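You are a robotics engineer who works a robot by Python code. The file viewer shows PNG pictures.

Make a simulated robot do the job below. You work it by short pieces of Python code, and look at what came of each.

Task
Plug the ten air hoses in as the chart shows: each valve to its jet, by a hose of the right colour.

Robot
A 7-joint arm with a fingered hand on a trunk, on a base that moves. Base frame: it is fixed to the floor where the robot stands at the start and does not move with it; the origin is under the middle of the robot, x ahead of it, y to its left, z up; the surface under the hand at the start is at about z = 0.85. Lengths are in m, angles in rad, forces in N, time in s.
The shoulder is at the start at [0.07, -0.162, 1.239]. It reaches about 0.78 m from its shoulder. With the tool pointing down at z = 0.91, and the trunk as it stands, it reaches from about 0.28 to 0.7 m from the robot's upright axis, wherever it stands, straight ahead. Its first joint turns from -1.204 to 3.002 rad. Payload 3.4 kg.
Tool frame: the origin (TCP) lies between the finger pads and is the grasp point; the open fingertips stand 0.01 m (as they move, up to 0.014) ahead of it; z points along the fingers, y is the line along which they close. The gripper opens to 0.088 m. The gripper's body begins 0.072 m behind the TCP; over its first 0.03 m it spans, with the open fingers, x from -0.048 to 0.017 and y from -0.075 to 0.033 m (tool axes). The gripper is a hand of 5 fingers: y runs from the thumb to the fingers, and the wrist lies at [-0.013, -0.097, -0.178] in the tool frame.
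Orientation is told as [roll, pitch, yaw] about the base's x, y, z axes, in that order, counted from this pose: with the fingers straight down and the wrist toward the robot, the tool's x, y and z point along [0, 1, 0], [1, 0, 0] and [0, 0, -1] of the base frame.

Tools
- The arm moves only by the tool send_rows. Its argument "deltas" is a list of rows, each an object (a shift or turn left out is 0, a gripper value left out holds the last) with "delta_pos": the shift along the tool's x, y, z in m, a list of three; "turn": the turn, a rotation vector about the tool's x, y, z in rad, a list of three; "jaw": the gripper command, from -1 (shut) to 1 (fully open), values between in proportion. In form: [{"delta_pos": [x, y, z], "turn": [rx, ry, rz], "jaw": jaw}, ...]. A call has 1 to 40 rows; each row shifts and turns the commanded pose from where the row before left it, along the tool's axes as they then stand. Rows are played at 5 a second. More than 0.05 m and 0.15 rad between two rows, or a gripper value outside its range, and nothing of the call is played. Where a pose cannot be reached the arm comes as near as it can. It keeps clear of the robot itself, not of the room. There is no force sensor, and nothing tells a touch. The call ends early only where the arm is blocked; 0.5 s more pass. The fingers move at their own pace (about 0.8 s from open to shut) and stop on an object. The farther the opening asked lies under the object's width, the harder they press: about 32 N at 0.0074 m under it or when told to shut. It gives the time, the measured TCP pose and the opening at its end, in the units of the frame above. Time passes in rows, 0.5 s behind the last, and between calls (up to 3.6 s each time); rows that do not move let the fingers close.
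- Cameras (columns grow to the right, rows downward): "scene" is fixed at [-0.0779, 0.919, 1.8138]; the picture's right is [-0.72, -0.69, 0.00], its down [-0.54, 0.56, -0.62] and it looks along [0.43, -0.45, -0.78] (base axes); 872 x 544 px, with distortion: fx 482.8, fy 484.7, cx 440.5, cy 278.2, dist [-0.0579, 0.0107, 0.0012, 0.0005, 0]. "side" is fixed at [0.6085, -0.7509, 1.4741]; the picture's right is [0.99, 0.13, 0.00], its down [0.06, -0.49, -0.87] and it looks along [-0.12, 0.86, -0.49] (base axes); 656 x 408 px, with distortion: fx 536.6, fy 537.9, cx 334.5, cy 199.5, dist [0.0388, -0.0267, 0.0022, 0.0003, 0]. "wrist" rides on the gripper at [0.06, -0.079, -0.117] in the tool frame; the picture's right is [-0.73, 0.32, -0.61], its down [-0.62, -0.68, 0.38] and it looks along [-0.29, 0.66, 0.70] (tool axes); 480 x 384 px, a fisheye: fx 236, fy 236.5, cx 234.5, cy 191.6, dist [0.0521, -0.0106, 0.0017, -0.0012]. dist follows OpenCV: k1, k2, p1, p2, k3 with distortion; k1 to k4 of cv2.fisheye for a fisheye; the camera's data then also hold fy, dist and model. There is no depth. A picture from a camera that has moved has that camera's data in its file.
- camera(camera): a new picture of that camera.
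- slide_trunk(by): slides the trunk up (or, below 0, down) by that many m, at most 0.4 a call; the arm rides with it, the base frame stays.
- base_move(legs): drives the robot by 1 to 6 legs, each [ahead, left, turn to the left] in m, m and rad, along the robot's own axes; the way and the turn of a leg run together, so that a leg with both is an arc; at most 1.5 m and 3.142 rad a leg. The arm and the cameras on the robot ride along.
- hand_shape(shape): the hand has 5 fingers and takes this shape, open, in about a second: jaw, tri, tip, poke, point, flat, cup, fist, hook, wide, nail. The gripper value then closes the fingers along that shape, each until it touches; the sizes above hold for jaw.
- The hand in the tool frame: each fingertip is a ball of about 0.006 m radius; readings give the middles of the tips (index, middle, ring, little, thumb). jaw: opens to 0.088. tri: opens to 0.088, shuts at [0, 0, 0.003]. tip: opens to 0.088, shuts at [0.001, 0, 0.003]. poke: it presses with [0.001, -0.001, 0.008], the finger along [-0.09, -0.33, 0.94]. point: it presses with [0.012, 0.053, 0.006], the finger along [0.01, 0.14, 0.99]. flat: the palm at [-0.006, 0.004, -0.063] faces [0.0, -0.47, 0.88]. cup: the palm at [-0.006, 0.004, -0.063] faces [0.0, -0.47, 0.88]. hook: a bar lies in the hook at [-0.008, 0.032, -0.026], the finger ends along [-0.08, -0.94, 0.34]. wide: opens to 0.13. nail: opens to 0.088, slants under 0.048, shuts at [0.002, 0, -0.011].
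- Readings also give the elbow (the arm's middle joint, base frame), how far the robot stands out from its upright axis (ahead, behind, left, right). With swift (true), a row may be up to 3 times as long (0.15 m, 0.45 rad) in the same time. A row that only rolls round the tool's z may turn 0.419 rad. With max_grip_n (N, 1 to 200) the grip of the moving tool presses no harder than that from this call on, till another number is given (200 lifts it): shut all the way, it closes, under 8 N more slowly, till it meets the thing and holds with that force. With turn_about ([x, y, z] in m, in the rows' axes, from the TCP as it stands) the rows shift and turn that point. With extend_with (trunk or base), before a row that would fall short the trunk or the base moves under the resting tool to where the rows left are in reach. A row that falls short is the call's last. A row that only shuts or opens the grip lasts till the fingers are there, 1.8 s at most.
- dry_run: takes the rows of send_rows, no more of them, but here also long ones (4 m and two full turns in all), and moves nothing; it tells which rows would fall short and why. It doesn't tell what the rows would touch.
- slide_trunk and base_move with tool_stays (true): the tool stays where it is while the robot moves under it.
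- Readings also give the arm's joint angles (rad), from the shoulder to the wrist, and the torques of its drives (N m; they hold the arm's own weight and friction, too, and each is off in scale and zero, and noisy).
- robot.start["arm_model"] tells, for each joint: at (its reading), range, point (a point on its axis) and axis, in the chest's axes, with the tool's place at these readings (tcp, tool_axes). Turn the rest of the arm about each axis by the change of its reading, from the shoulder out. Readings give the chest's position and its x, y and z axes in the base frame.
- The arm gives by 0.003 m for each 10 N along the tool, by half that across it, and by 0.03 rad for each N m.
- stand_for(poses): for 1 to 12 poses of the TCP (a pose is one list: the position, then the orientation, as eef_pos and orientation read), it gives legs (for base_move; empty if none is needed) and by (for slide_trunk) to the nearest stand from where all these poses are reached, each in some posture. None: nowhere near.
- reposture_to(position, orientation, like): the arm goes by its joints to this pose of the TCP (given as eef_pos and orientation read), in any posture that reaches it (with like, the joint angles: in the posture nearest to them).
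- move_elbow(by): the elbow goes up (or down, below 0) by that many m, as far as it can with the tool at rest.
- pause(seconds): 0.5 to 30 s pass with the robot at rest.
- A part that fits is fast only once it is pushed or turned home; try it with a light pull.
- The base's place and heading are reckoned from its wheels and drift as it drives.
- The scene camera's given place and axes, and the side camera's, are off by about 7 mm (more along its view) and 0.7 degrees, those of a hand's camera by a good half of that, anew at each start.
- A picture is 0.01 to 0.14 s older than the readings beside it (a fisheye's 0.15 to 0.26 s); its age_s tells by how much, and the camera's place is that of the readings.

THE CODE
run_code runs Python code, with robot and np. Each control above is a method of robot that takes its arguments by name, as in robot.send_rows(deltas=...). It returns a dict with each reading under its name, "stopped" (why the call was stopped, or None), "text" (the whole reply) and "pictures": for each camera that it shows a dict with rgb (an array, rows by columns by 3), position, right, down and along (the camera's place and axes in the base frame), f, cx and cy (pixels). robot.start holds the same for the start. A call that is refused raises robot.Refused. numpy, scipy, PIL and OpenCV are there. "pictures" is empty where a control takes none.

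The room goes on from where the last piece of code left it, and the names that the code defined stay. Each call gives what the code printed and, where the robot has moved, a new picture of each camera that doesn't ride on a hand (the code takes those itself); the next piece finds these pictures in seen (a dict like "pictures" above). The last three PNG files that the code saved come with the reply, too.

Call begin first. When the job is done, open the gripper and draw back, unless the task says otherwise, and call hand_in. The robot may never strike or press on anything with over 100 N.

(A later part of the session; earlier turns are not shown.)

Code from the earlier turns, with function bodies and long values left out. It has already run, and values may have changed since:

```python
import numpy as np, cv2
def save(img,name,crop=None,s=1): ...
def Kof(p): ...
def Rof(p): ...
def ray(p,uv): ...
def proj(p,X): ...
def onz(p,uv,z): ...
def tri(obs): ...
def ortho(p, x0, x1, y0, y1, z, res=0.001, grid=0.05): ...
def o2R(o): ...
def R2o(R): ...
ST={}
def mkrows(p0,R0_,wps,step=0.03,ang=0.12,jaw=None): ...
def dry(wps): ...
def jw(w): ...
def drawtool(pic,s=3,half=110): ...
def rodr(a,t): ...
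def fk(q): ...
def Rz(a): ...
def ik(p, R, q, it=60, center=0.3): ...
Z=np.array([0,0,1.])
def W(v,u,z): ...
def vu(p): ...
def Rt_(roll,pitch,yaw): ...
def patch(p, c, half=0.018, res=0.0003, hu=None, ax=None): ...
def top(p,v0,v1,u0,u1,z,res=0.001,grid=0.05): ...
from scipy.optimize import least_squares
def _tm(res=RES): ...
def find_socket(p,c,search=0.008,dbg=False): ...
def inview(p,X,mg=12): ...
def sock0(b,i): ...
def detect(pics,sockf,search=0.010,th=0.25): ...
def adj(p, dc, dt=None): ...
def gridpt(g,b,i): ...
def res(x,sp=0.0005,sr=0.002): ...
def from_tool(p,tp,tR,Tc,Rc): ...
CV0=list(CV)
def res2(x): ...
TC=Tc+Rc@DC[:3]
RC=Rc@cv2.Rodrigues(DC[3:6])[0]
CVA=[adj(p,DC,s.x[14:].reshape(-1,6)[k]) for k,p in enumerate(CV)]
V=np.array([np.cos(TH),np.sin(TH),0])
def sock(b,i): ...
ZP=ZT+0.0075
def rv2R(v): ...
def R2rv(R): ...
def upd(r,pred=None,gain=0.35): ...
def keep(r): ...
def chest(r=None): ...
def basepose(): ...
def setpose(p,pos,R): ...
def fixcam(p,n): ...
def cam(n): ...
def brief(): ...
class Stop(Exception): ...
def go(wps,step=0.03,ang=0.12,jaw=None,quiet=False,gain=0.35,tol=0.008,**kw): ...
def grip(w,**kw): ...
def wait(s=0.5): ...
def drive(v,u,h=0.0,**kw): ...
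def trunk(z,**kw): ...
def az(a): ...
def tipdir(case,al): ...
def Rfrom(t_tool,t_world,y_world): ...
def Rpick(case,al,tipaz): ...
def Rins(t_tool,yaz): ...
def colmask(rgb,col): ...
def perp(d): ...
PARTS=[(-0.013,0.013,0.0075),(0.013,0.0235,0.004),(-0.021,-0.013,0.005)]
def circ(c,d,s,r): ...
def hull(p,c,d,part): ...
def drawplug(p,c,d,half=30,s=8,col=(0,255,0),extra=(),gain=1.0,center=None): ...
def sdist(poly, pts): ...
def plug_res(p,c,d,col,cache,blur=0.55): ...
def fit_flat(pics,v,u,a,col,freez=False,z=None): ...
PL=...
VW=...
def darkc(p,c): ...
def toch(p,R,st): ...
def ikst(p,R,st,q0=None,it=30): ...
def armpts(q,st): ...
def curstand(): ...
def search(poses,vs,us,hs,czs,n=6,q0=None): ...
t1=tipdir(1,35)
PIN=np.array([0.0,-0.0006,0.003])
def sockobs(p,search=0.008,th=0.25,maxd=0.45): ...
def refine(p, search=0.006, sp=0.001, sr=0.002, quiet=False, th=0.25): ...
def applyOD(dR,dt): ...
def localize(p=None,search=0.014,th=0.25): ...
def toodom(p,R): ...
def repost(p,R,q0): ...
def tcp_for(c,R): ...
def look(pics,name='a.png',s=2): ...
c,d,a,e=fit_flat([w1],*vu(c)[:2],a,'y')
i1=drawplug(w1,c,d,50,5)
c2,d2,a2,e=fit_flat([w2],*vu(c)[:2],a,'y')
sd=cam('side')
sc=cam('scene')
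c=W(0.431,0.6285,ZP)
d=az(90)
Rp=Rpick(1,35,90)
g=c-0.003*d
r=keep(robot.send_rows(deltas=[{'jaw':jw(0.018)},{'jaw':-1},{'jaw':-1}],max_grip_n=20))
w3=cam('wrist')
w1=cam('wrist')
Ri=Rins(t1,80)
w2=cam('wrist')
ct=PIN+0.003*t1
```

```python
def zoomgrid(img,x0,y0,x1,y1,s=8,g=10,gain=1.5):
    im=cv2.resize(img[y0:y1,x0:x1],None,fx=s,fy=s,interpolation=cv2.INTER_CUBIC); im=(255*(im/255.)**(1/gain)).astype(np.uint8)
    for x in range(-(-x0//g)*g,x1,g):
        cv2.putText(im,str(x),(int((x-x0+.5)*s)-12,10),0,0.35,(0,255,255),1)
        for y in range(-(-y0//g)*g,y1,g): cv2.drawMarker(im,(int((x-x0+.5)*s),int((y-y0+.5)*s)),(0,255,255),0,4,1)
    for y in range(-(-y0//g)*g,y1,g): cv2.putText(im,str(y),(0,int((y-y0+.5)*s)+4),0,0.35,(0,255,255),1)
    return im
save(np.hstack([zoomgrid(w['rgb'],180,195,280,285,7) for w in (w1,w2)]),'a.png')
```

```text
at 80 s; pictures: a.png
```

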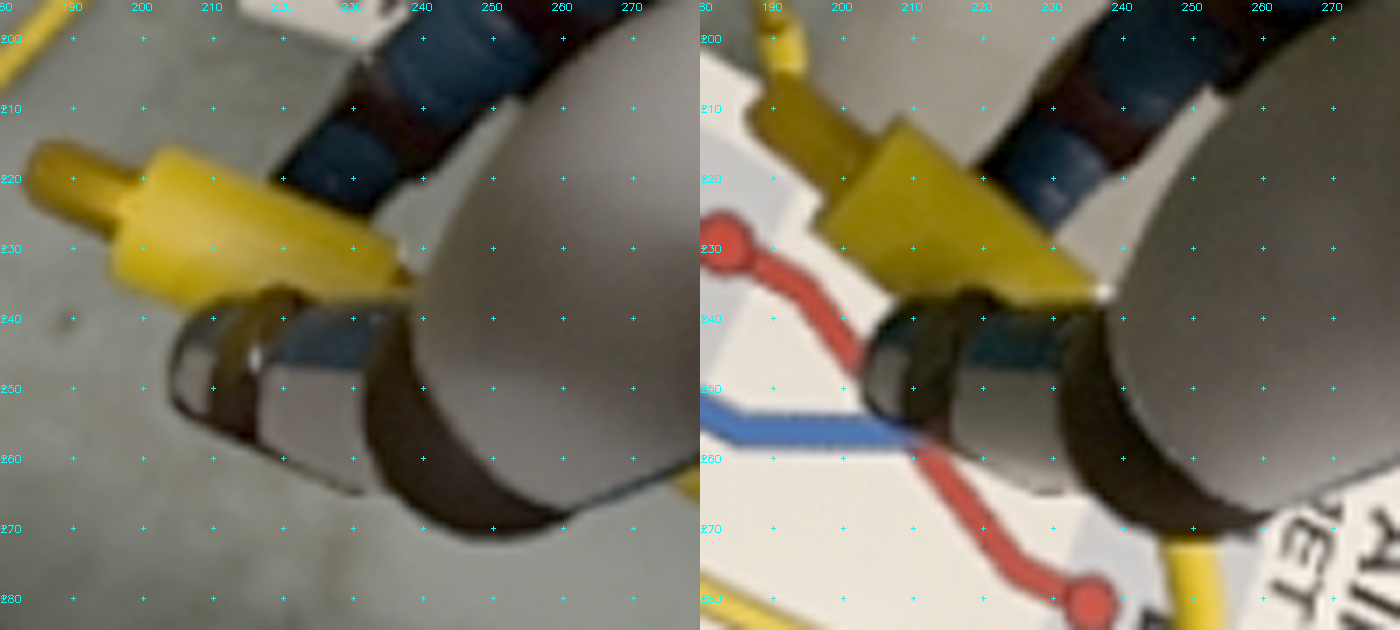

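```python
lib11 = r'''
TCAM=setpose(S0w,TC,RC)
def polymask(poly):
    m=np.zeros((384,480),np.uint8); cv2.fillPoly(m,[np.array(poly,np.int32)],1); return m.astype(np.float32)
OCC=polymask([(202,250),(202,243),(206,237),(211,235),(219,234),(224,236),(236,236),(238,229),(243,218),(253,206),(265,196),(290,186),(330,190),(330,290),(250,273),(236,267),(228,266),(206,256)])
def brass(rgb):
    f=rgb.astype(np.float32); r,g,b=f[...,0],f[...,1],f[...,2]; s=r+g+b+30
    return np.clip(((np.minimum(r,g*1.35)-b)/s-0.09)/0.20,0,1)
def sig(x): return 1/(1+np.exp(-np.clip(x,-30,30)))
def hand_cd(x):
    s,n,y,al,be=x
    d=np.array([np.cos(al)*np.cos(be),np.sin(be),np.sin(al)*np.cos(be)]); nn=np.array([-np.sin(al),0,np.cos(al)])
    return PIN+s*d+n*nn+np.array([0,y,0]),d
def fit_hand(w,col,al0,s0=0.003,sb=0.03,sn=0.0015,sy=0.0004,occ=None,verbose=True,be0=0):
    # al0: angle of the tip from +x toward +z, degrees (case 2: 180-alpha)
    occ=OCC if occ is None else occ
    p=dict(TCAM); rgb=w['rgb']; mb=colmask(rgb,col) if col!='y' else brass(rgb); mt=brass(rgb)
    best=None
    for a0 in (al0,al0-15,al0+15):
        x=np.array([s0,0,0,np.radians(a0),be0])
        for bl,mg in ((2.0,8),(1.0,4),(0.55,3)):
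            c,d=hand_cd(x); yy,xx=np.mgrid[180:300,160:290]; pts=np.c_[xx.ravel(),yy.ravel()].astype(float)
            sd=np.max([sdist(hull(p,c,d,q),pts) for q in PARTS],0); k=(sd>-mg)&(occ[yy,xx].ravel()<0.5)
            hs=sdist(hull(p,c,d,(-0.04,-0.021,0.004)),pts); k&=hs<-1
            pts=pts[k]; MB=mb[yy,xx].ravel()[k]; MT=mt[yy,xx].ravel()[k]
            def f(x):
                c,d=hand_cd(x); B,T,F=[sig(sdist(hull(p,c,d,q),pts)/bl*1.7) for q in PARTS]
                if col=='y': r=np.maximum(B,np.maximum(T,F))-MB
                else:
                    cv_=(TC-c)@d
                    if cv_<-0.013: Bm=B*(1-F); Tm=np.maximum(F,T*(1-B))
                    elif cv_>0.013: Bm=B*(1-T); Tm=np.maximum(T,F*(1-B))
                    else: Bm=B; Tm=np.maximum(T,F)*(1-B)
                    r=np.r_[Bm-MB,0.7*(Tm-MT*(1-MB))]
                return np.r_[r*1.0,(x[0]-s0)/0.01,x[1]/sn,x[2]/sy,(x[4]-be0)/sb]
            E=np.diag([5e-5,5e-5,5e-5,3e-3,3e-3])
            s=least_squares(f,x,x_scale=[0.001,0.001,0.001,0.05,0.05],jac=lambda x:np.array([(f(x+e)-f(x-e))/(2*e.sum()) for e in E]).T,max_nfev=10,loss='soft_l1',f_scale=0.5); x=s.x
        e=np.sqrt(np.mean(s.fun**2))
        if best is None or e<best[0]-0.005: best=(e,x)
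        if e<0.13: break
    e,x=best; c,d=hand_cd(x)
    if verbose: print('hand s,n,y',(x[:3]*1000).round(1),'al,be',np.degrees(x[3:]).round(1),'res',round(e,3))
    return c,d,x
def showhand(w,c,d,half=45,s=5,extra=(),gain=1.4):
    p=dict(TCAM); p['rgb']=w['rgb']
    ex=[((np.array(pts)-w['tp'])@w['tR'],cl) for pts,cl in extra]
    return drawplug(p,c,d,half,s,gain=gain,center=PIN+0.012*d,extra=ex)
'''
S0w=CV0[0]
open('lib11.py','w').write(lib11); exec(lib11)
ims=[]
for w,a0 in ((w3,35),(w1,35),(w2,10)):
    c,d,x=fit_hand(w,'y',a0); ims.append(showhand(w,c,d))
save(np.hstack(ims),'a.png')
save(np.hstack([drawplug(cam(n),w2['tp']+w2['tR']@c,w2['tR']@d,25,10) for n in ('scene','side')]),'b.png')
```

```text
hand s,n,y [ 3.6  0.1 -0.1] al,be [37.1 -0.4] res 0.111
hand s,n,y [3.5 0.  0. ] al,be [31.1  0.5] res 0.109
hand s,n,y [ 3.5  1.2 -0. ] al,be [5.4 5.9] res 0.204
at 80 s; pictures: a.png, b.png
```

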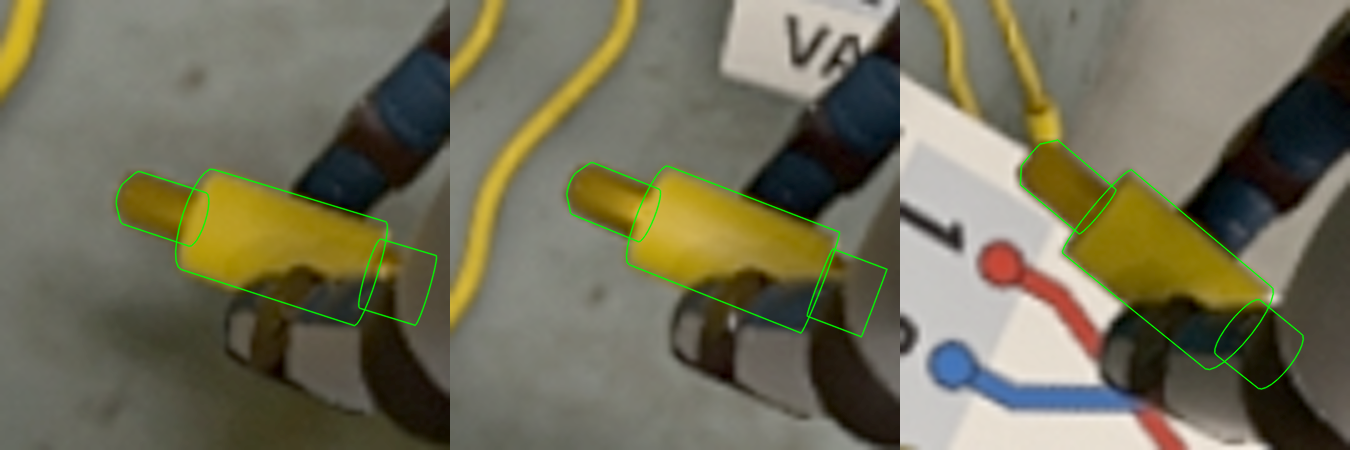

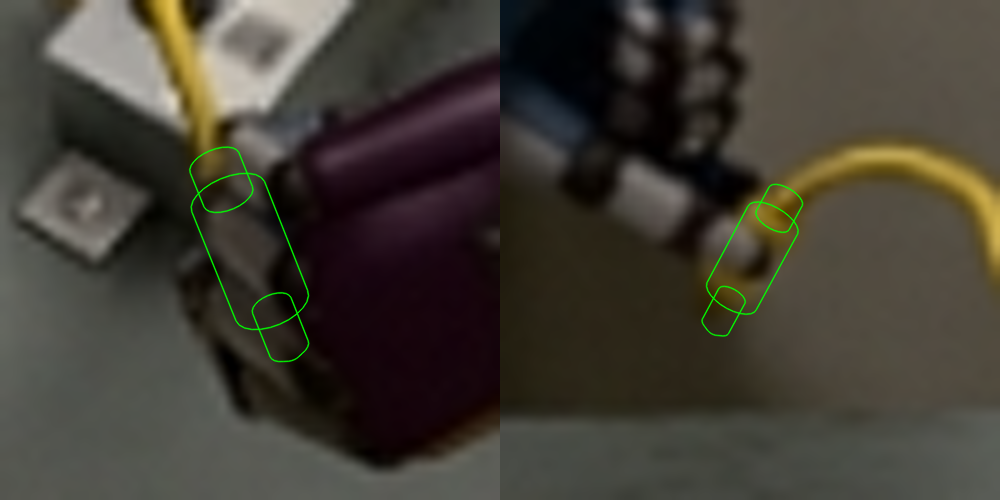

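```python
Rp=Rpick(1,20,90)
go([(W(0.43,0.60,0.98),Rp),(W(0.435,0.635,0.90),Rp)],step=0.02,ang=0.1); w=cam('wrist'); c,d,x=fit_hand(w,'y',15)
Rp=Rpick(1,float(np.clip(np.degrees(x[3]),5,35)),90)
go([(tcp_for(W(0.435,0.64,ZP+0.002),Rp),Rp)],step=0.01)
grip(0.034); go([(ST['p']+0.06*Z,Rp)],step=0.02)
go([(W(0.42,0.45,1.02),Rpick(1,20,90))])
keep(robot.hand_shape(shape='tri')); grip(0.034); print(ST['r']['fingertips'])
w=cam('wrist'); look([w])
```

```text
t86 vuz[0.4352, 0.6348, 0.8987] w0.0101 q[0.48, 0.38, -0.96, 1.29, 0.1, -0.77, 1.38] elb[0.19, 0.37, 1.14] base[-0.1, 0.544, 0.298] cz1.397  err [ 0.2 -0.2 -1.3] 0.007
hand s,n,y [ 3.8  0.5 -0.4] al,be [-4.3  0.7] res 0.125
t87 vuz[0.4369, 0.6394, 0.8626] w0.0103 q[0.56, 0.22, -1.02, 1.03, -0.02, -0.9, 1.33] elb[0.2, 0.42, 1.15] base[-0.1, 0.544, 0.298] cz1.397  err [ 1.3 -0.3 -0.2] 0.005
t90 vuz[0.4358, 0.6391, 0.9204] w0.0328 q[0.57, 0.31, -1.01, 1.31, 0.06, -1.11, 1.29] elb[0.21, 0.39, 1.15] base[-0.1, 0.544, 0.298] cz1.397  err [-0.2 -0.5 -2.3] 0.004
t92 vuz[0.4174, 0.4505, 1.0204] w0.0331 q[0.3, 1.05, -0.75, 1.93, 0.46, -0.83, 1.33] elb[0.15, 0.18, 1.24] base[-0.1, 0.544, 0.298] cz1.398  err [-2.6  0.5  0.4] 0.007
[[0.0073, 0.0213, 0.0041], [-0.007, 0.0227, 0.0039], [-0.0205, -0.0059, -0.0462], [-0.0312, -0.007, -0.0522], [0.0006, -0.0233, 0.0026]]
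at 94 s; pictures: scene, side, a.png
```

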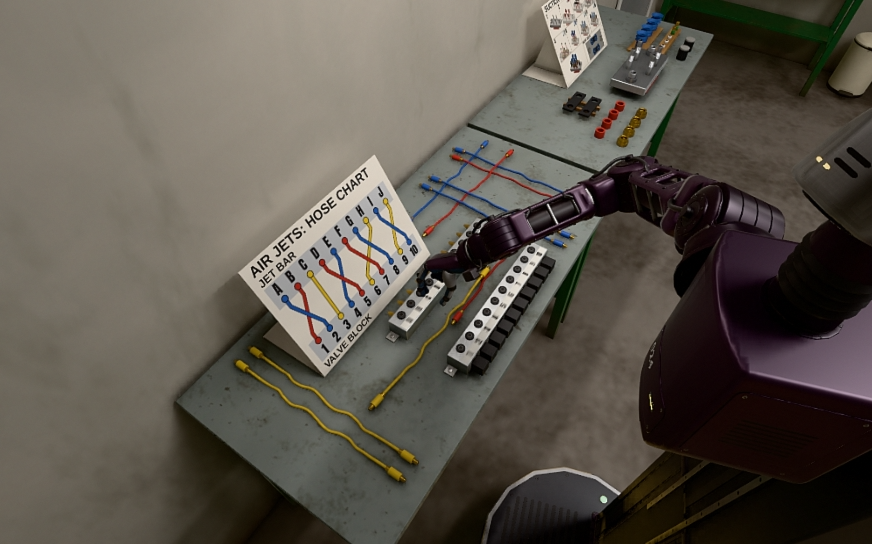

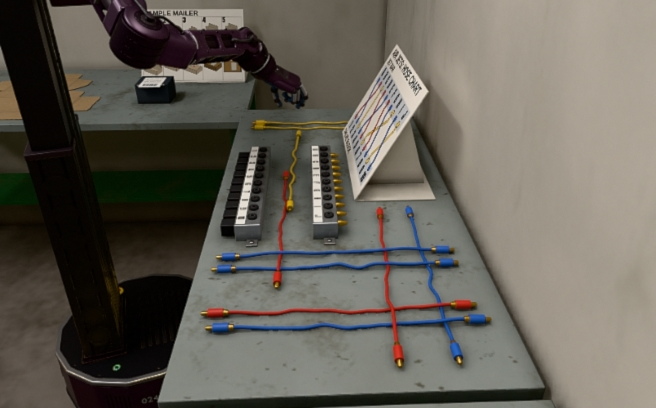

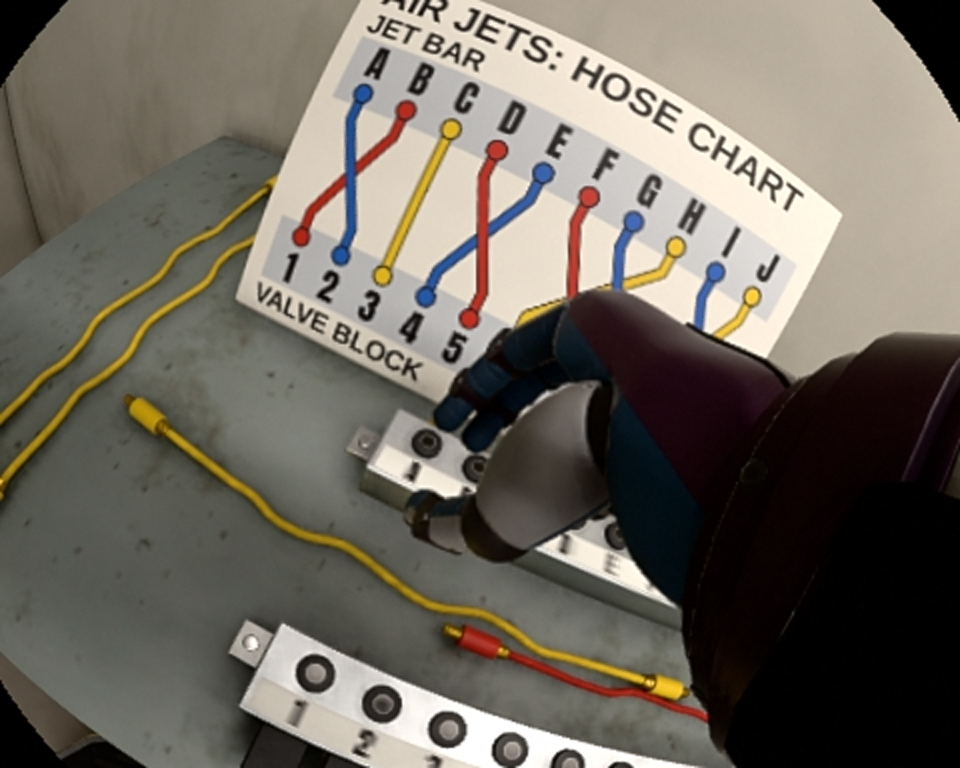

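```python
lib12 = r'''
PIN=np.array([0.0,-0.0003,0.0036])
OCCO=polymask([(200,260),(201,250),(208,243),(222,244),(236,247),(237,236),(243,226),(230,226),(228,216),(216,216),(214,205),(224,184),(250,163),(285,142),(480,142),(480,384),(330,384),(330,270),(252,284),(232,279),(206,271)])
def findplug(w,c,a,col):
    w=dict(w); w['occ']=OCCO
    return fit_flat([w],*vu(c)[:2],a,col)
def hover(c,a,col,al=20,h=0.016,pre=0.07,s=0.001):
    Rp=Rpick(1,al,a); g=c-s*az(a)
    go([(tcp_for(g+pre*Z,Rp),Rp),(tcp_for(g+h*Z,Rp),Rp,0.015)],step=0.03); w=cam('wrist')
    c2,d2,a2,e=findplug(w,c,a,col); print('plug',vu(c2),round(a2,1),'res',round(e,3),'moved',(vu(c2-c)*1000).round(1))
    return c2,a2,e,w
def take(c,a,col,al=20,s=0.001,dz=0.0012,force=200,lift=0.02):
    Rp=Rpick(1,al,a); g=c-s*az(a)
    go([(tcp_for(g+0.008*Z,Rp),Rp),(tcp_for(g+dz*Z,Rp),Rp)],step=0.006); w1=cam('wrist')
    r=keep(robot.send_rows(deltas=[{'jaw':jw(0.02)},{'jaw':jw(0.012)},{'jaw':-1},{'jaw':-1}],max_grip_n=force)); w2=cam('wrist')
    go([(ST['p']+lift*Z,Rp)],step=0.008); w3=cam('wrist'); print(np.array(ST['r']['fingertips'])[[0,1,4]].tolist())
    ch,dh,x=fit_hand(w3,col,al,s0=s)
    im=np.hstack([drawplug(w1,c,az(a),40,4,gain=1.4),drawplug(w2,c,az(a),40,4,gain=1.4),showhand(w3,ch,dh,40,4)])
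    return ch,dh,x,im
'''
open('lib12.py','w').write(lib12); exec(lib12)
w=localize(w)
c,d,a,e=findplug(w,W(0.435,0.642,ZP),90,'y'); print(vu(c),a,e)
c2,a2,e,w1=hover(c,a,'y')
save(np.hstack([drawplug(w,c,d,40,5),drawplug(w1,c2,az(a2),40,5,gain=1.4)]),'a.png')
```

```text
localize n 5 good 5 shift [-0.6  0.5 -0.3] yaw 0.0006 tilt [-0.0004  0.0004] res 0.1
[0.4355 0.644  0.8578] 85.20483908691759 0.06938020587248621
t97 vuz[0.4348, 0.6433, 0.8775] w0.0328 q[0.45, 0.29, -0.89, 1.18, -0.04, -0.76, 1.46] elb[0.17, 0.39, 1.13] base[-0.101, 0.544, 0.299] cz1.399  err [-0.7  1.5  0.3] 0.002
plug [0.4318 0.641  0.8578] 72.4 res 0.247 moved [-3.7 -3.  -0. ]
at 97 s; pictures: scene, side, a.png
```

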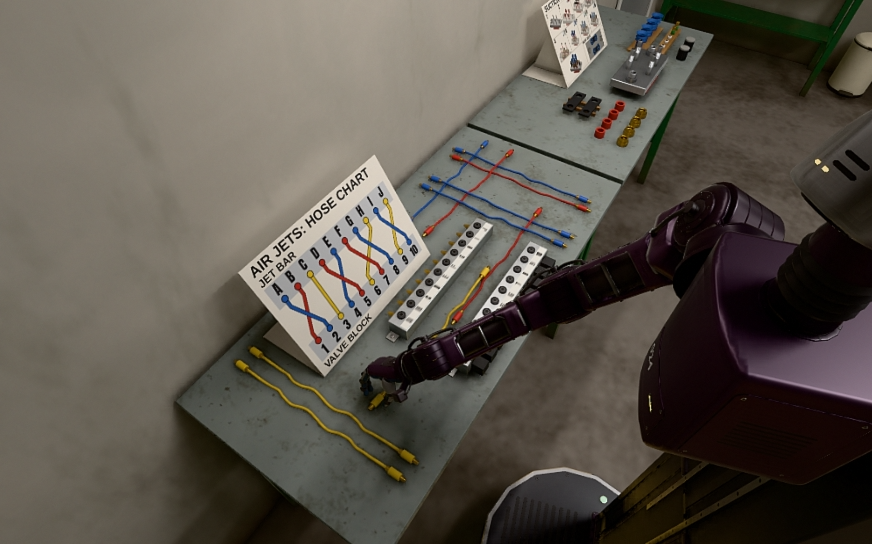

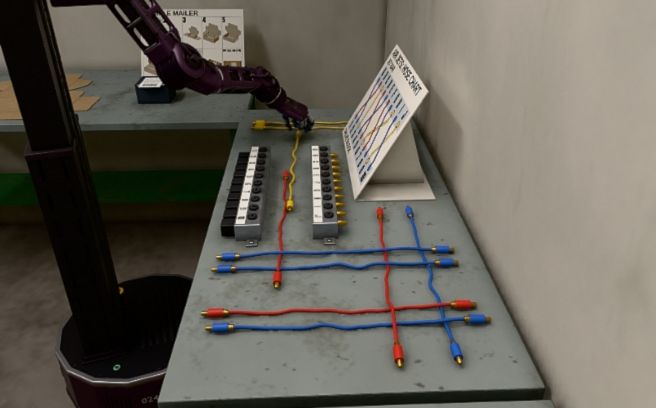

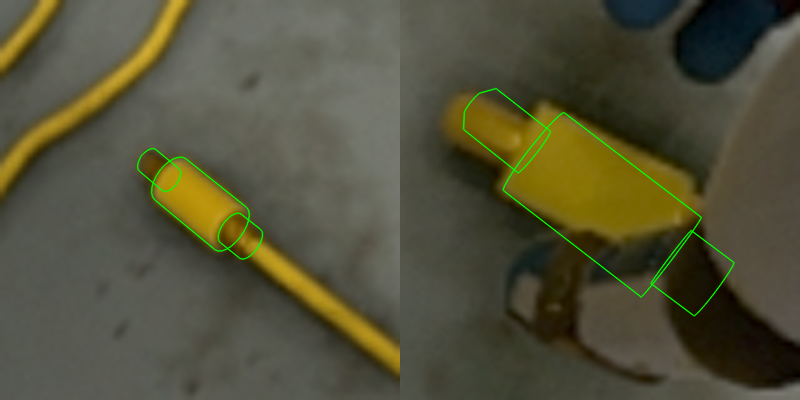

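```python
lib13 = r'''
def masks(rgb,col):
    f=rgb.astype(np.float32); r,g,b=f[...,0],f[...,1],f[...,2]; s=r+g+b+20
    br=np.clip(((np.minimum(r,g*1.4)-b)/s-0.10)/0.22,0,1)*np.clip((r-25)/20,0,1)
    if col=='y': return br,br
    if col=='b': m=np.clip(((b-np.maximum(r,g*0.8))/s-0.05)/0.16,0,1)*np.clip((b-30)/25,0,1)
    else: m=np.clip(((r-1.6*g)/s+0.06)/0.30,0,1)*np.clip((r-30)/25,0,1)
    return m,br*(1-m)
def mkres(p,c,d,col,mg,bl,occ=None):
    hs=[hull(p,c,d,q) for q in PARTS]; h=np.concatenate(hs); H,Wd=p['rgb'].shape[:2]
    x0,y0=np.maximum(np.floor(h.min(0)-mg-1).astype(int),0); x1,y1=np.minimum(np.ceil(h.max(0)+mg+2).astype(int),[Wd,H])
    if x1<=x0 or y1<=y0: return lambda c,d: np.zeros(1)
    yy,xx=np.mgrid[y0:y1,x0:x1]; pts=np.c_[xx.ravel(),yy.ravel()].astype(float)
    MB,MT=[m.ravel() for m in masks(p['rgb'][y0:y1,x0:x1],col)]
    sds=[sdist(q,pts) for q in hs]; k=np.max(sds,0)>-mg
    occ=p.get('occ') if occ is None else occ
    if occ is not None: k&=occ[y0:y1,x0:x1].ravel()<0.5
    k&=(sdist(hull(p,c,d,(-0.045,-0.022,0.004)),pts)<-1)|(sds[0]>1)
    pts=pts[k];MB=MB[k];MT=MT[k]
    def f(c,d):
        B,T,F=[sig(sdist(hull(p,c,d,q),pts)/bl*1.7) for q in PARTS]
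        if col=='y': return np.maximum(B,np.maximum(T,F))-MB
        cv_=(p['position']-c)@d
        if cv_<-0.013: Bm=B*(1-F); Tm=np.maximum(F,T*(1-B))
        elif cv_>0.013: Bm=B*(1-T); Tm=np.maximum(T,F*(1-B))
        else: Bm=B; Tm=np.maximum(T,F)*(1-B)
        return np.r_[Bm-MB,0.6*(Tm-MT)]
    return f
def fitgen(pics,cd,x,prior,E,col,sched=((2.0,8),(1.0,5),(0.55,3))):
    x=np.array(x,float); E=np.array(E,float)
    for bl,mg in sched:
        fs=[mkres(p,*cd(x),col,mg,bl) for p in pics]
        def f(x):
            c,d=cd(x); return np.r_[np.concatenate([g(c,d) for g in fs]),prior(x)]
        s=least_squares(f,x,x_scale=E*20,jac=lambda x:np.array([(f(x+e)-f(x-e))/(2*e.sum()) for e in np.diag(E)]).T,max_nfev=10,loss='soft_l1',f_scale=0.6); x=s.x
    return x,float(np.sqrt(np.mean(s.fun**2)))
def fit_flat(pics,v,u,a,col,freez=False,z=None,el=0.0):
    z0=ZP if z is None else z
    def cd(x): return W(*x[:3]),az(np.degrees(x[3]))*np.cos(x[4])+Z*np.sin(x[4])
    x,e=fitgen(pics,cd,[v,u,z0,np.radians(a),el],lambda x:np.array([(x[2]-z0)/(0.02 if freez else 0.0001),(x[4]-el)/(0.5 if freez else 0.002)]),[5e-5,5e-5,5e-5,3e-3,3e-3],col,((2.5,10),(1.5,6),(0.8,4),(0.55,3)))
    return cd(x)[0],cd(x)[1],float(np.degrees(x[3])),e
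def fit_hand(w,col,al0,s0=0.001,sb=0.03,sn=0.0015,sy=0.0004,occ=None,verbose=True,be0=0):
    p=dict(TCAM); p['rgb']=w['rgb']; p['occ']=OCC if occ is None else occ; best=None
    for a0 in (al0,al0-15,al0+15):
        x,e=fitgen([p],hand_cd,[s0,0,0,np.radians(a0),be0],lambda x:np.array([(x[0]-s0)/0.01,x[1]/sn,x[2]/sy,(x[4]-be0)/sb]),[5e-5,5e-5,5e-5,3e-3,3e-3],col)
        if best is None or e<best[0]-0.005: best=(e,x)
        if e<0.14: break
    e,x=best; c,d=hand_cd(x)
    if verbose: print('hand s,n,y',(x[:3]*1000).round(1),'al,be',np.degrees(x[3:]).round(1),'res',round(e,3))
    return c,d,x
'''
open('lib13.py','w').write(lib13); exec(lib13)
c2,d2,a2,e=findplug(w1,c,a,'y'); print(vu(c2),a2,e)
for k,(v,u,a_,col) in PL.items():
    c_,d_,a_,e=fit_flat([CVA[i] for i in VW[k]],v,u,a_,col,freez=len(VW[k])>3); print(k,vu(c_),round(a_,1),round(d_[2],3),round(e,3))
save(drawplug(w1,c2,az(a2),40,5,gain=1.4),'a.png')
```

```text
[0.4348 0.6432 0.8578] 85.42957513058779 0.11574735401744703
Y1r [0.4291 0.2048 0.8586] -88.7 -0.072 0.182
R1l [0.4056 0.3725 0.8567] 90.3 0.029 0.085
R1r [ 0.4025 -0.0526  0.8562] -90.6 -0.06 0.126
R2l [0.6209 0.1771 0.8568] 88.2 0.043 0.084
B3l [0.6888 0.1789 0.8562] 85.8 -0.06 0.103
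B1f [0.727  0.0317 0.8578] -3.4 -0.0 0.139
B1n [0.304  0.0241 0.8578] 183.4 0.0 0.127
Y1l [0.4297 0.6277 0.8578] 89.7 -0.0 0.108
R2r [ 0.5961 -0.2441  0.8578] -92.4 -0.0 0.116
at 97 s; pictures: a.png
```

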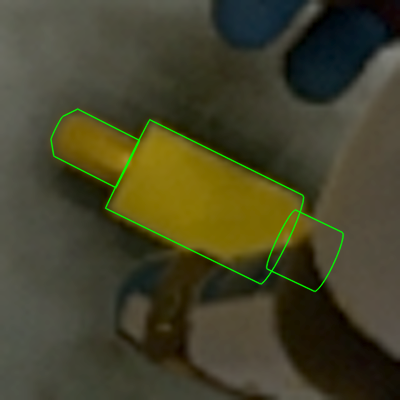

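```python
ch,dh,x,im=take((c+c2)/2,85.3,'y',force=30)
save(im,'a.png',None,1.3)
```

```text
t98 vuz[0.4349, 0.6402, 0.863] w0.0330 q[0.46, 0.27, -0.92, 1.1, -0.05, -0.7, 1.5] elb[0.18, 0.4, 1.13] base[-0.101, 0.544, 0.299] cz1.399  err [-0.4 -1.1  0.6] 0.005
t101 vuz[0.4357, 0.6405, 0.8817] w0.0000 q[0.46, 0.31, -0.91, 1.2, -0.01, -0.78, 1.46] elb[0.18, 0.38, 1.13] base[-0.101, 0.544, 0.299] cz1.398  err [ 0.5 -0.5 -0.9] 0.005
[[0.008, 0.0048, 0.003], [-0.0065, 0.0051, 0.0028], [0.0004, -0.0048, 0.0021]]
hand s,n,y [ 1.5 17.3 -3.6] al,be [14.7 -2.7] res 0.574
at 101 s; pictures: scene, side, a.png
```

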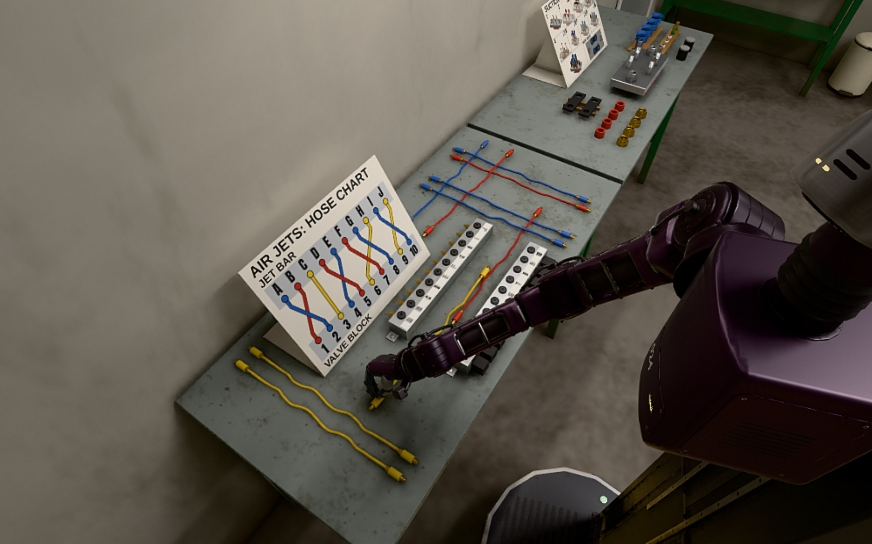

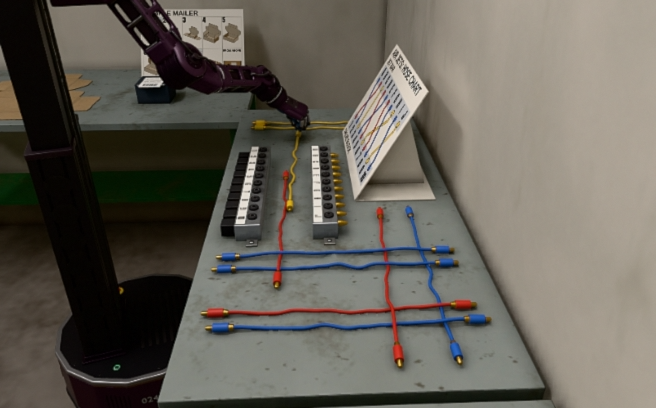

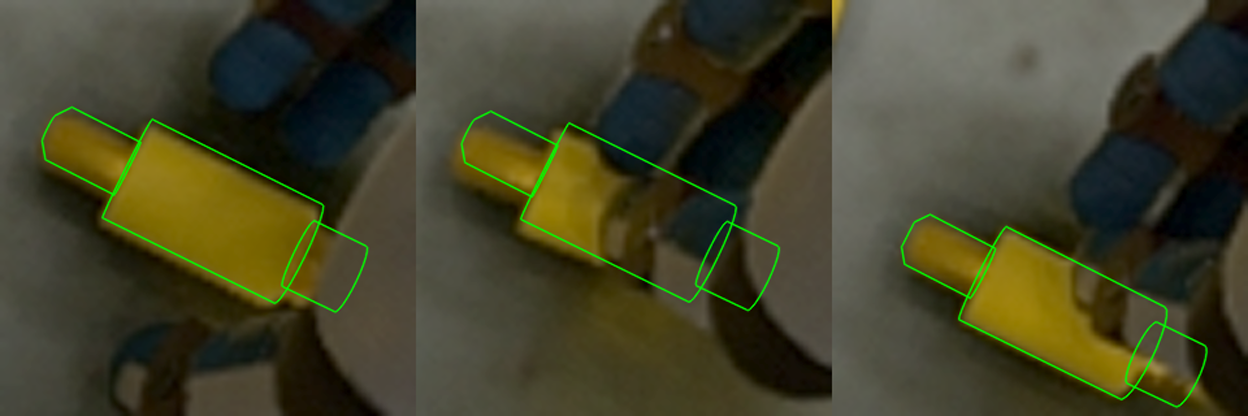

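```python
lib14 = r'''
def Rpk(al,a,roll=6): return rv2R(-az(a)*np.radians(roll))@Rpick(1,al,a)
def hover(c,a,col,al=18,h=0.016,pre=0.07,s=0.001,roll=6):
    Rp=Rpk(al,a,roll); g=c-s*az(a)
    wp=[(tcp_for(g+pre*Z,Rp),Rp)] if pre else []
    go(wp+[(tcp_for(g+h*Z,Rp),Rp,0.015)],step=0.03); w=cam('wrist')
    c2,d2,a2,e=findplug(w,c,a,col); print('plug',vu(c2),round(a2,1),'res',round(e,3),'moved',(vu(c2-c)*1000).round(1))
    return c2,a2,e,w
def take(c,a,col,al=18,s=0.001,dz=-0.0012,force=30,lift=0.02,roll=6):
    Rp=Rpk(al,a,roll); g=c-s*az(a)
    go([(tcp_for(g+0.006*Z,Rp),Rp),(tcp_for(g+dz*Z,Rp),Rp)],step=0.005,gain=0); w1=cam('wrist'); print(np.array(ST['r']['fingertips'])[[0,1,4]].tolist())
    r=keep(robot.send_rows(deltas=[{'jaw':jw(0.02)},{'jaw':-1},{'jaw':-1}],max_grip_n=8)); print(r['grip_width'],np.array(r['fingertips'])[[0,1,4]].tolist())
    r=keep(robot.send_rows(deltas=[{'jaw':-1},{'jaw':-1},{}],max_grip_n=force)); w2=cam('wrist'); print(r['grip_width'],np.array(r['fingertips'])[[0,1,4]].tolist())
    go([(ST['p']+lift*Z,Rp)],step=0.008); w3=cam('wrist'); print(np.array(ST['r']['fingertips'])[[0,1,4]].tolist())
    ch,dh,x=fit_hand(w3,col,al,s0=s)
    im=np.hstack([drawplug(w1,c,az(a),40,4,gain=1.4),drawplug(w2,c,az(a),40,4,gain=1.4),showhand(w3,ch,dh,40,4)])
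    return ch,dh,x,im
'''
open('lib14.py','w').write(lib14); exec(lib14)
print('tool y z-component',Rpk(18,85)[:,1])
grip(0.034)
c2,a2,e,w1=hover(c,85,'y',pre=0)
save(drawplug(w1,c2,az(a2),40,5,gain=1.4),'a.png')
```

```text
tool y z-component [0.9907 0.087  0.1045]
t103 vuz[0.4366, 0.6421, 0.8776] w0.0327 q[0.42, 0.27, -0.9, 1.18, -0.23, -0.77, 1.55] elb[0.17, 0.39, 1.13] base[-0.101, 0.544, 0.299] cz1.398  err [1.3 0.1 0.4] 0.004
plug [0.4344 0.6448 0.8578] 86.3 res 0.11 moved [-1.   0.7  0. ]
at 103 s; pictures: scene, side, a.png
```

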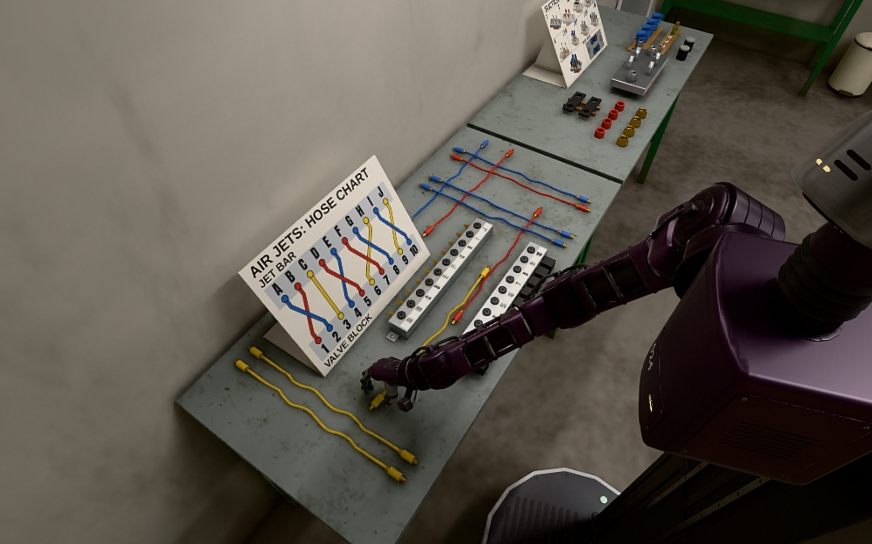

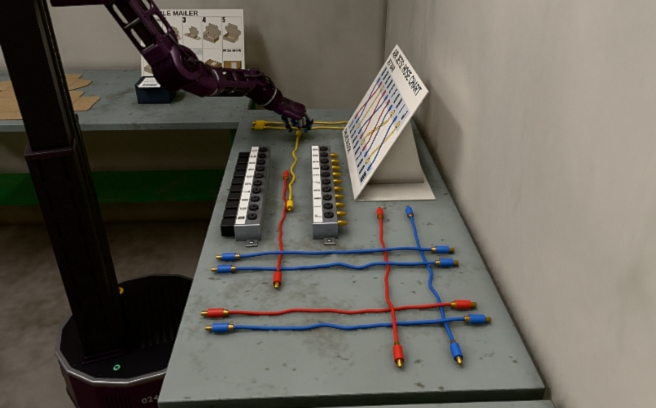

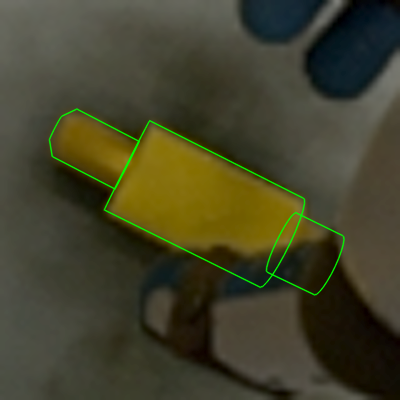

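```python
ch,dh,x,im=take(c2,a2,'y',force=25)
save(im,'a.png',None,1.3)
```

```text
t105 vuz[0.4331, 0.6405, 0.8628] w0.0327 q[0.42, 0.25, -0.9, 1.1, -0.25, -0.7, 1.56] elb[0.16, 0.4, 1.13] base[-0.101, 0.544, 0.299] cz1.398  err [-1.1 -2.2  2.8] 0.003
[[0.0068, 0.0222, 0.0047], [-0.0073, 0.0227, 0.0037], [0.0001, -0.0241, 0.002]]
0.0153 [[0.0062, 0.0113, 0.0023], [-0.0079, 0.0109, 0.0036], [0.0015, -0.011, 0.001]]
0.0082 [[0.0086, 0.009, 0.0037], [-0.0054, 0.0106, 0.003], [0.0009, -0.01, 0.0024]]
t108 vuz[0.4351, 0.6424, 0.8799] w0.0097 q[0.42, 0.28, -0.9, 1.19, -0.21, -0.76, 1.52] elb[0.17, 0.39, 1.13] base[-0.101, 0.544, 0.299] cz1.399  err [ 0.9 -0.2 -0.1] 0.003
[[0.0058, 0.0089, 0.0038], [-0.009, 0.011, 0.0033], [0.0009, -0.01, 0.0024]]
hand s,n,y [ 2.1  4.1 -0.2] al,be [22.8  2.1] res 0.186
at 109 s; pictures: scene, side, a.png
```

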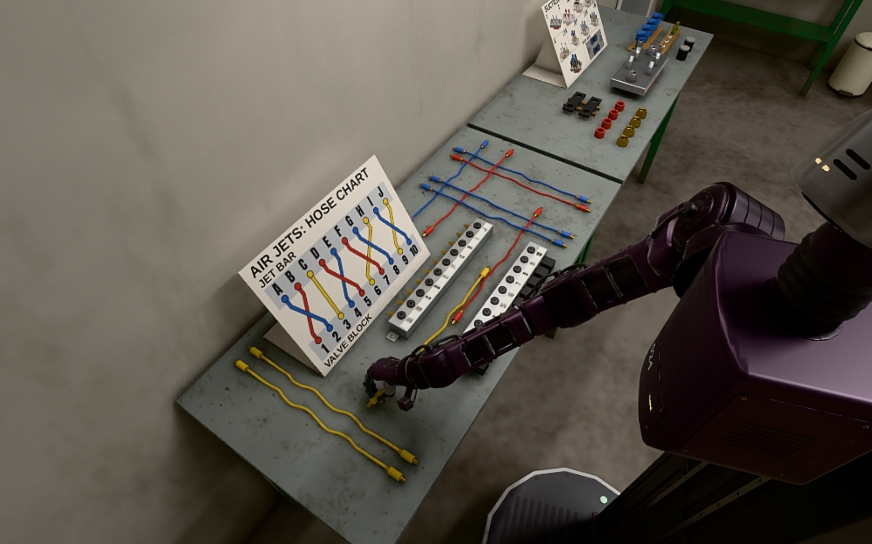

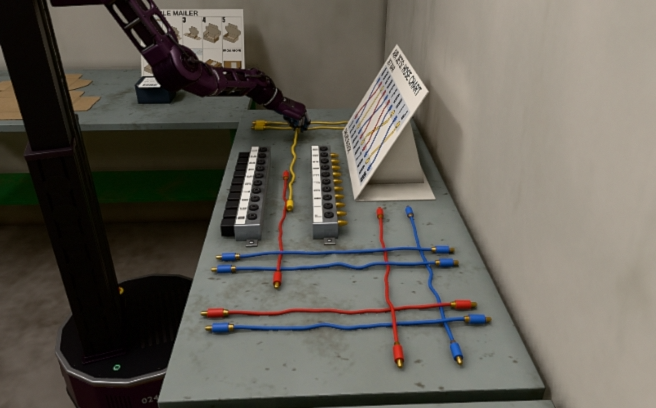

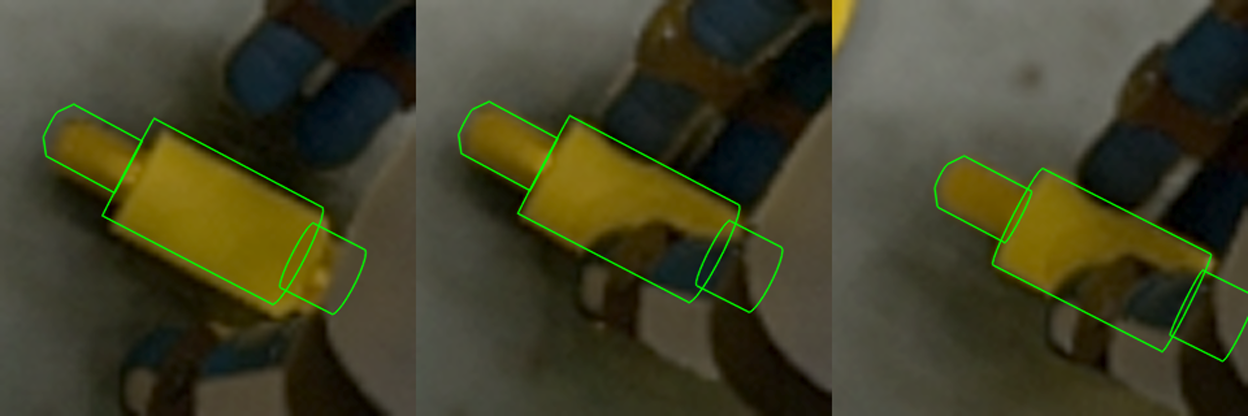

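```python
ims=[]
Rp=Rpk(18,86)
go([(W(0.43,0.62,0.96),Rp)],step=0.02); w=cam('wrist'); ch,dh,x=fit_hand(w,'y',20); ims.append(showhand(w,ch,dh,40,4)); print(np.array(ST['r']['fingertips'])[[0,1,4]].tolist())
Ri=Rins(tipdir(1,22),80)
go([(W(0.39,0.58,0.98),Ri)],step=0.02,ang=0.1); w=cam('wrist'); ch,dh,x=fit_hand(w,'y',20); ims.append(showhand(w,ch,dh,40,4)); print(np.array(ST['r']['fingertips'])[[0,1,4]].tolist())
wait(5); w=cam('wrist'); ch,dh,x=fit_hand(w,'y',20); ims.append(showhand(w,ch,dh,40,4)); print(np.array(ST['r']['fingertips'])[[0,1,4]].tolist())
save(np.hstack(ims),'a.png',None,1.3)
sd=cam('side'); sc=cam('scene')
save(np.hstack([drawplug(p,w['tp']+w['tR']@ch,w['tR']@dh,60,5,center=w['tp']-0.05*V,gain=1.4) for p in (sc,sd)]),'b.png')
```

```text
t110 vuz[0.4314, 0.6192, 0.9612] w0.0103 q[0.42, 0.45, -0.87, 1.61, -0.04, -1.03, 1.42] elb[0.17, 0.34, 1.14] base[-0.101, 0.544, 0.299] cz1.398  err [ 1.4 -0.8  1.2] 0.003
hand s,n,y [0.6 5.1 0.1] al,be [14.3 -0.3] res 0.181
[[0.006, 0.0089, 0.0016], [-0.009, 0.011, 0.0033], [0.0009, -0.01, 0.0024]]
t115 vuz[0.3895, 0.5787, 0.9814] w0.0001 q[0.56, 0.7, -1.55, 1.78, -0.81, -1.0, 0.52] elb[0.2, 0.28, 1.18] base[-0.101, 0.544, 0.299] cz1.397  err [-0.5 -1.3  1.4] 0.006
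hand s,n,y [-30.7   1.2  -0. ] al,be [-26.5  -0. ] res 0.22
[[0.0073, 0.0006, 0.0027], [-0.0081, -0.0001, 0.0022], [-0.0006, 0.003, 0.001]]
hand s,n,y [ 0.7  0.8 -0. ] al,be [-60.8   0. ] res 0.153
[[0.0073, 0.0006, 0.0027], [-0.0081, -0.0001, 0.0022], [-0.0006, 0.003, 0.001]]
at 120 s; pictures: scene, side, a.png, b.png
```

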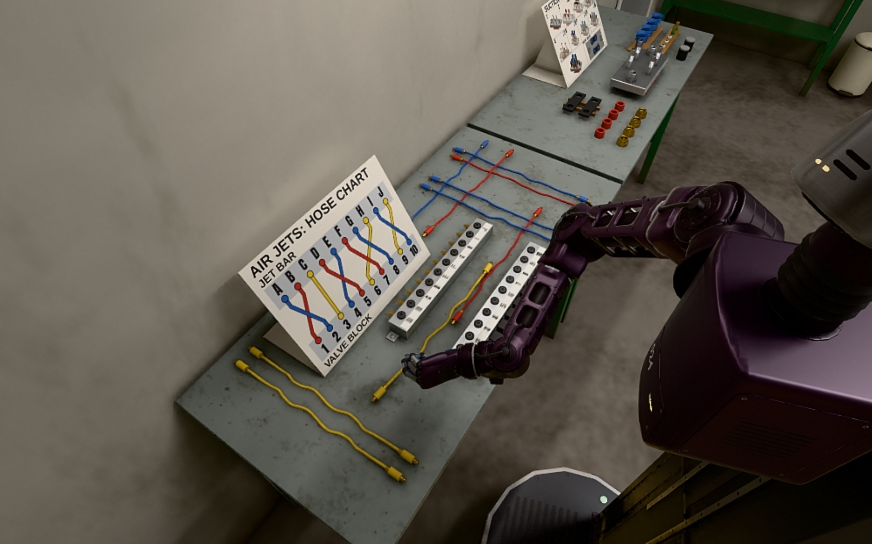

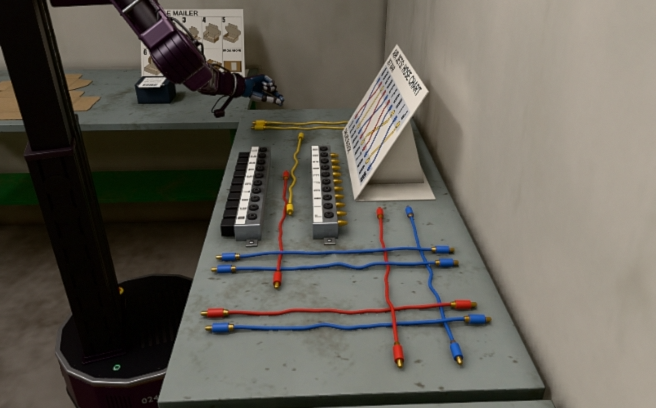

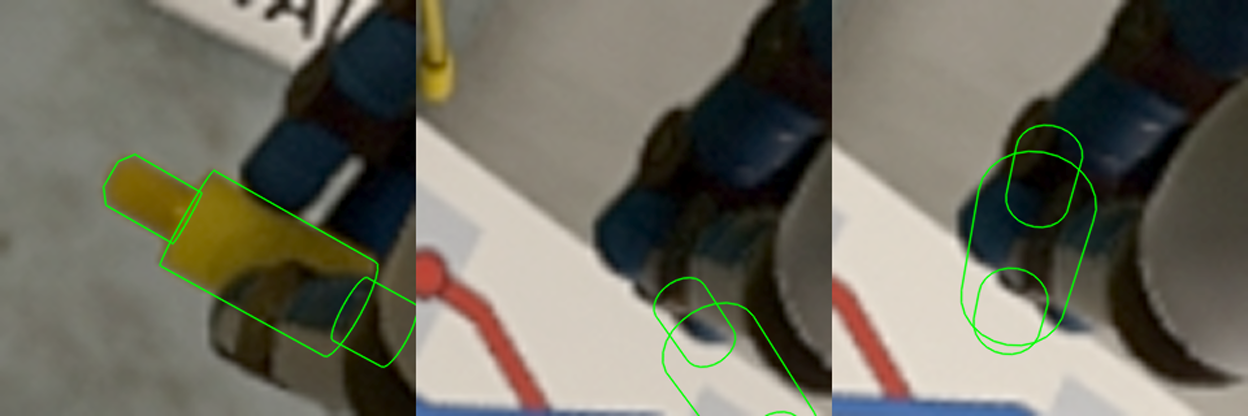

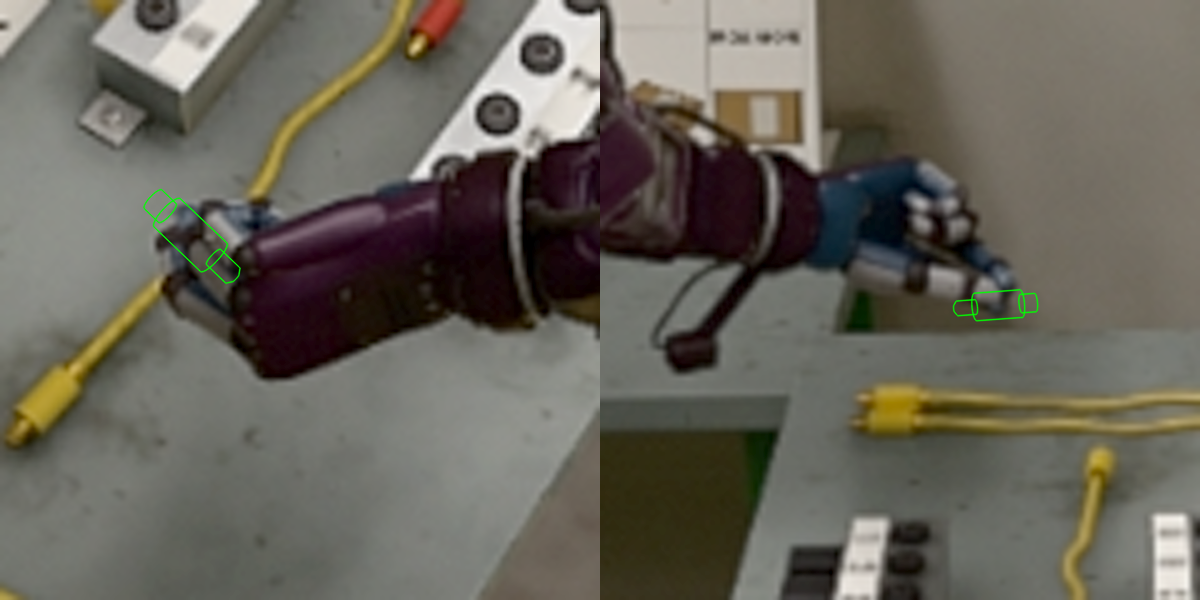

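```python
def intool(p):
    return setpose(p,p['tR'].T@(p['position']-p['tp']),p['tR'].T@Rof(p))
sd=cam('side'); a=intool(sd)
u0=np.round(proj(sd,w['tp']-0.05*V))
uv1=u0-60+np.array([92,352])/5-0.5
Rp=Rpick(1,20,90)
go([(W(0.42,0.50,1.02),Rp)]); sc=cam('scene'); sd2=cam('side')
cg=np.array([0.065,-0.088,-0.127])
save(np.hstack([drawplug(intool(p),cg,None,25,10,gain=1.5,extra=[(circ(cg,intool(p)['along'],0,r),(0,255,0)) for r in (0.001,0.015)]) for p in (sd,sc,sd2)]),'a.png')
print(tri([(a,uv1),(intool(sc),proj(intool(sc),cg))]))
```

```text
t124 vuz[0.4196, 0.5012, 1.0203] w0.0001 q[0.46, 0.95, -0.91, 1.92, 0.4, -0.93, 1.41] elb[0.18, 0.21, 1.23] base[-0.101, 0.544, 0.299] cz1.398  err [-0.4  1.2  0.3] 0.002
(array([ 0.0617, -0.087 , -0.1285]), [array([0.7, 1.1]), array([ 0.7, -1.8])])
at 124 s; pictures: scene, side, a.png
```

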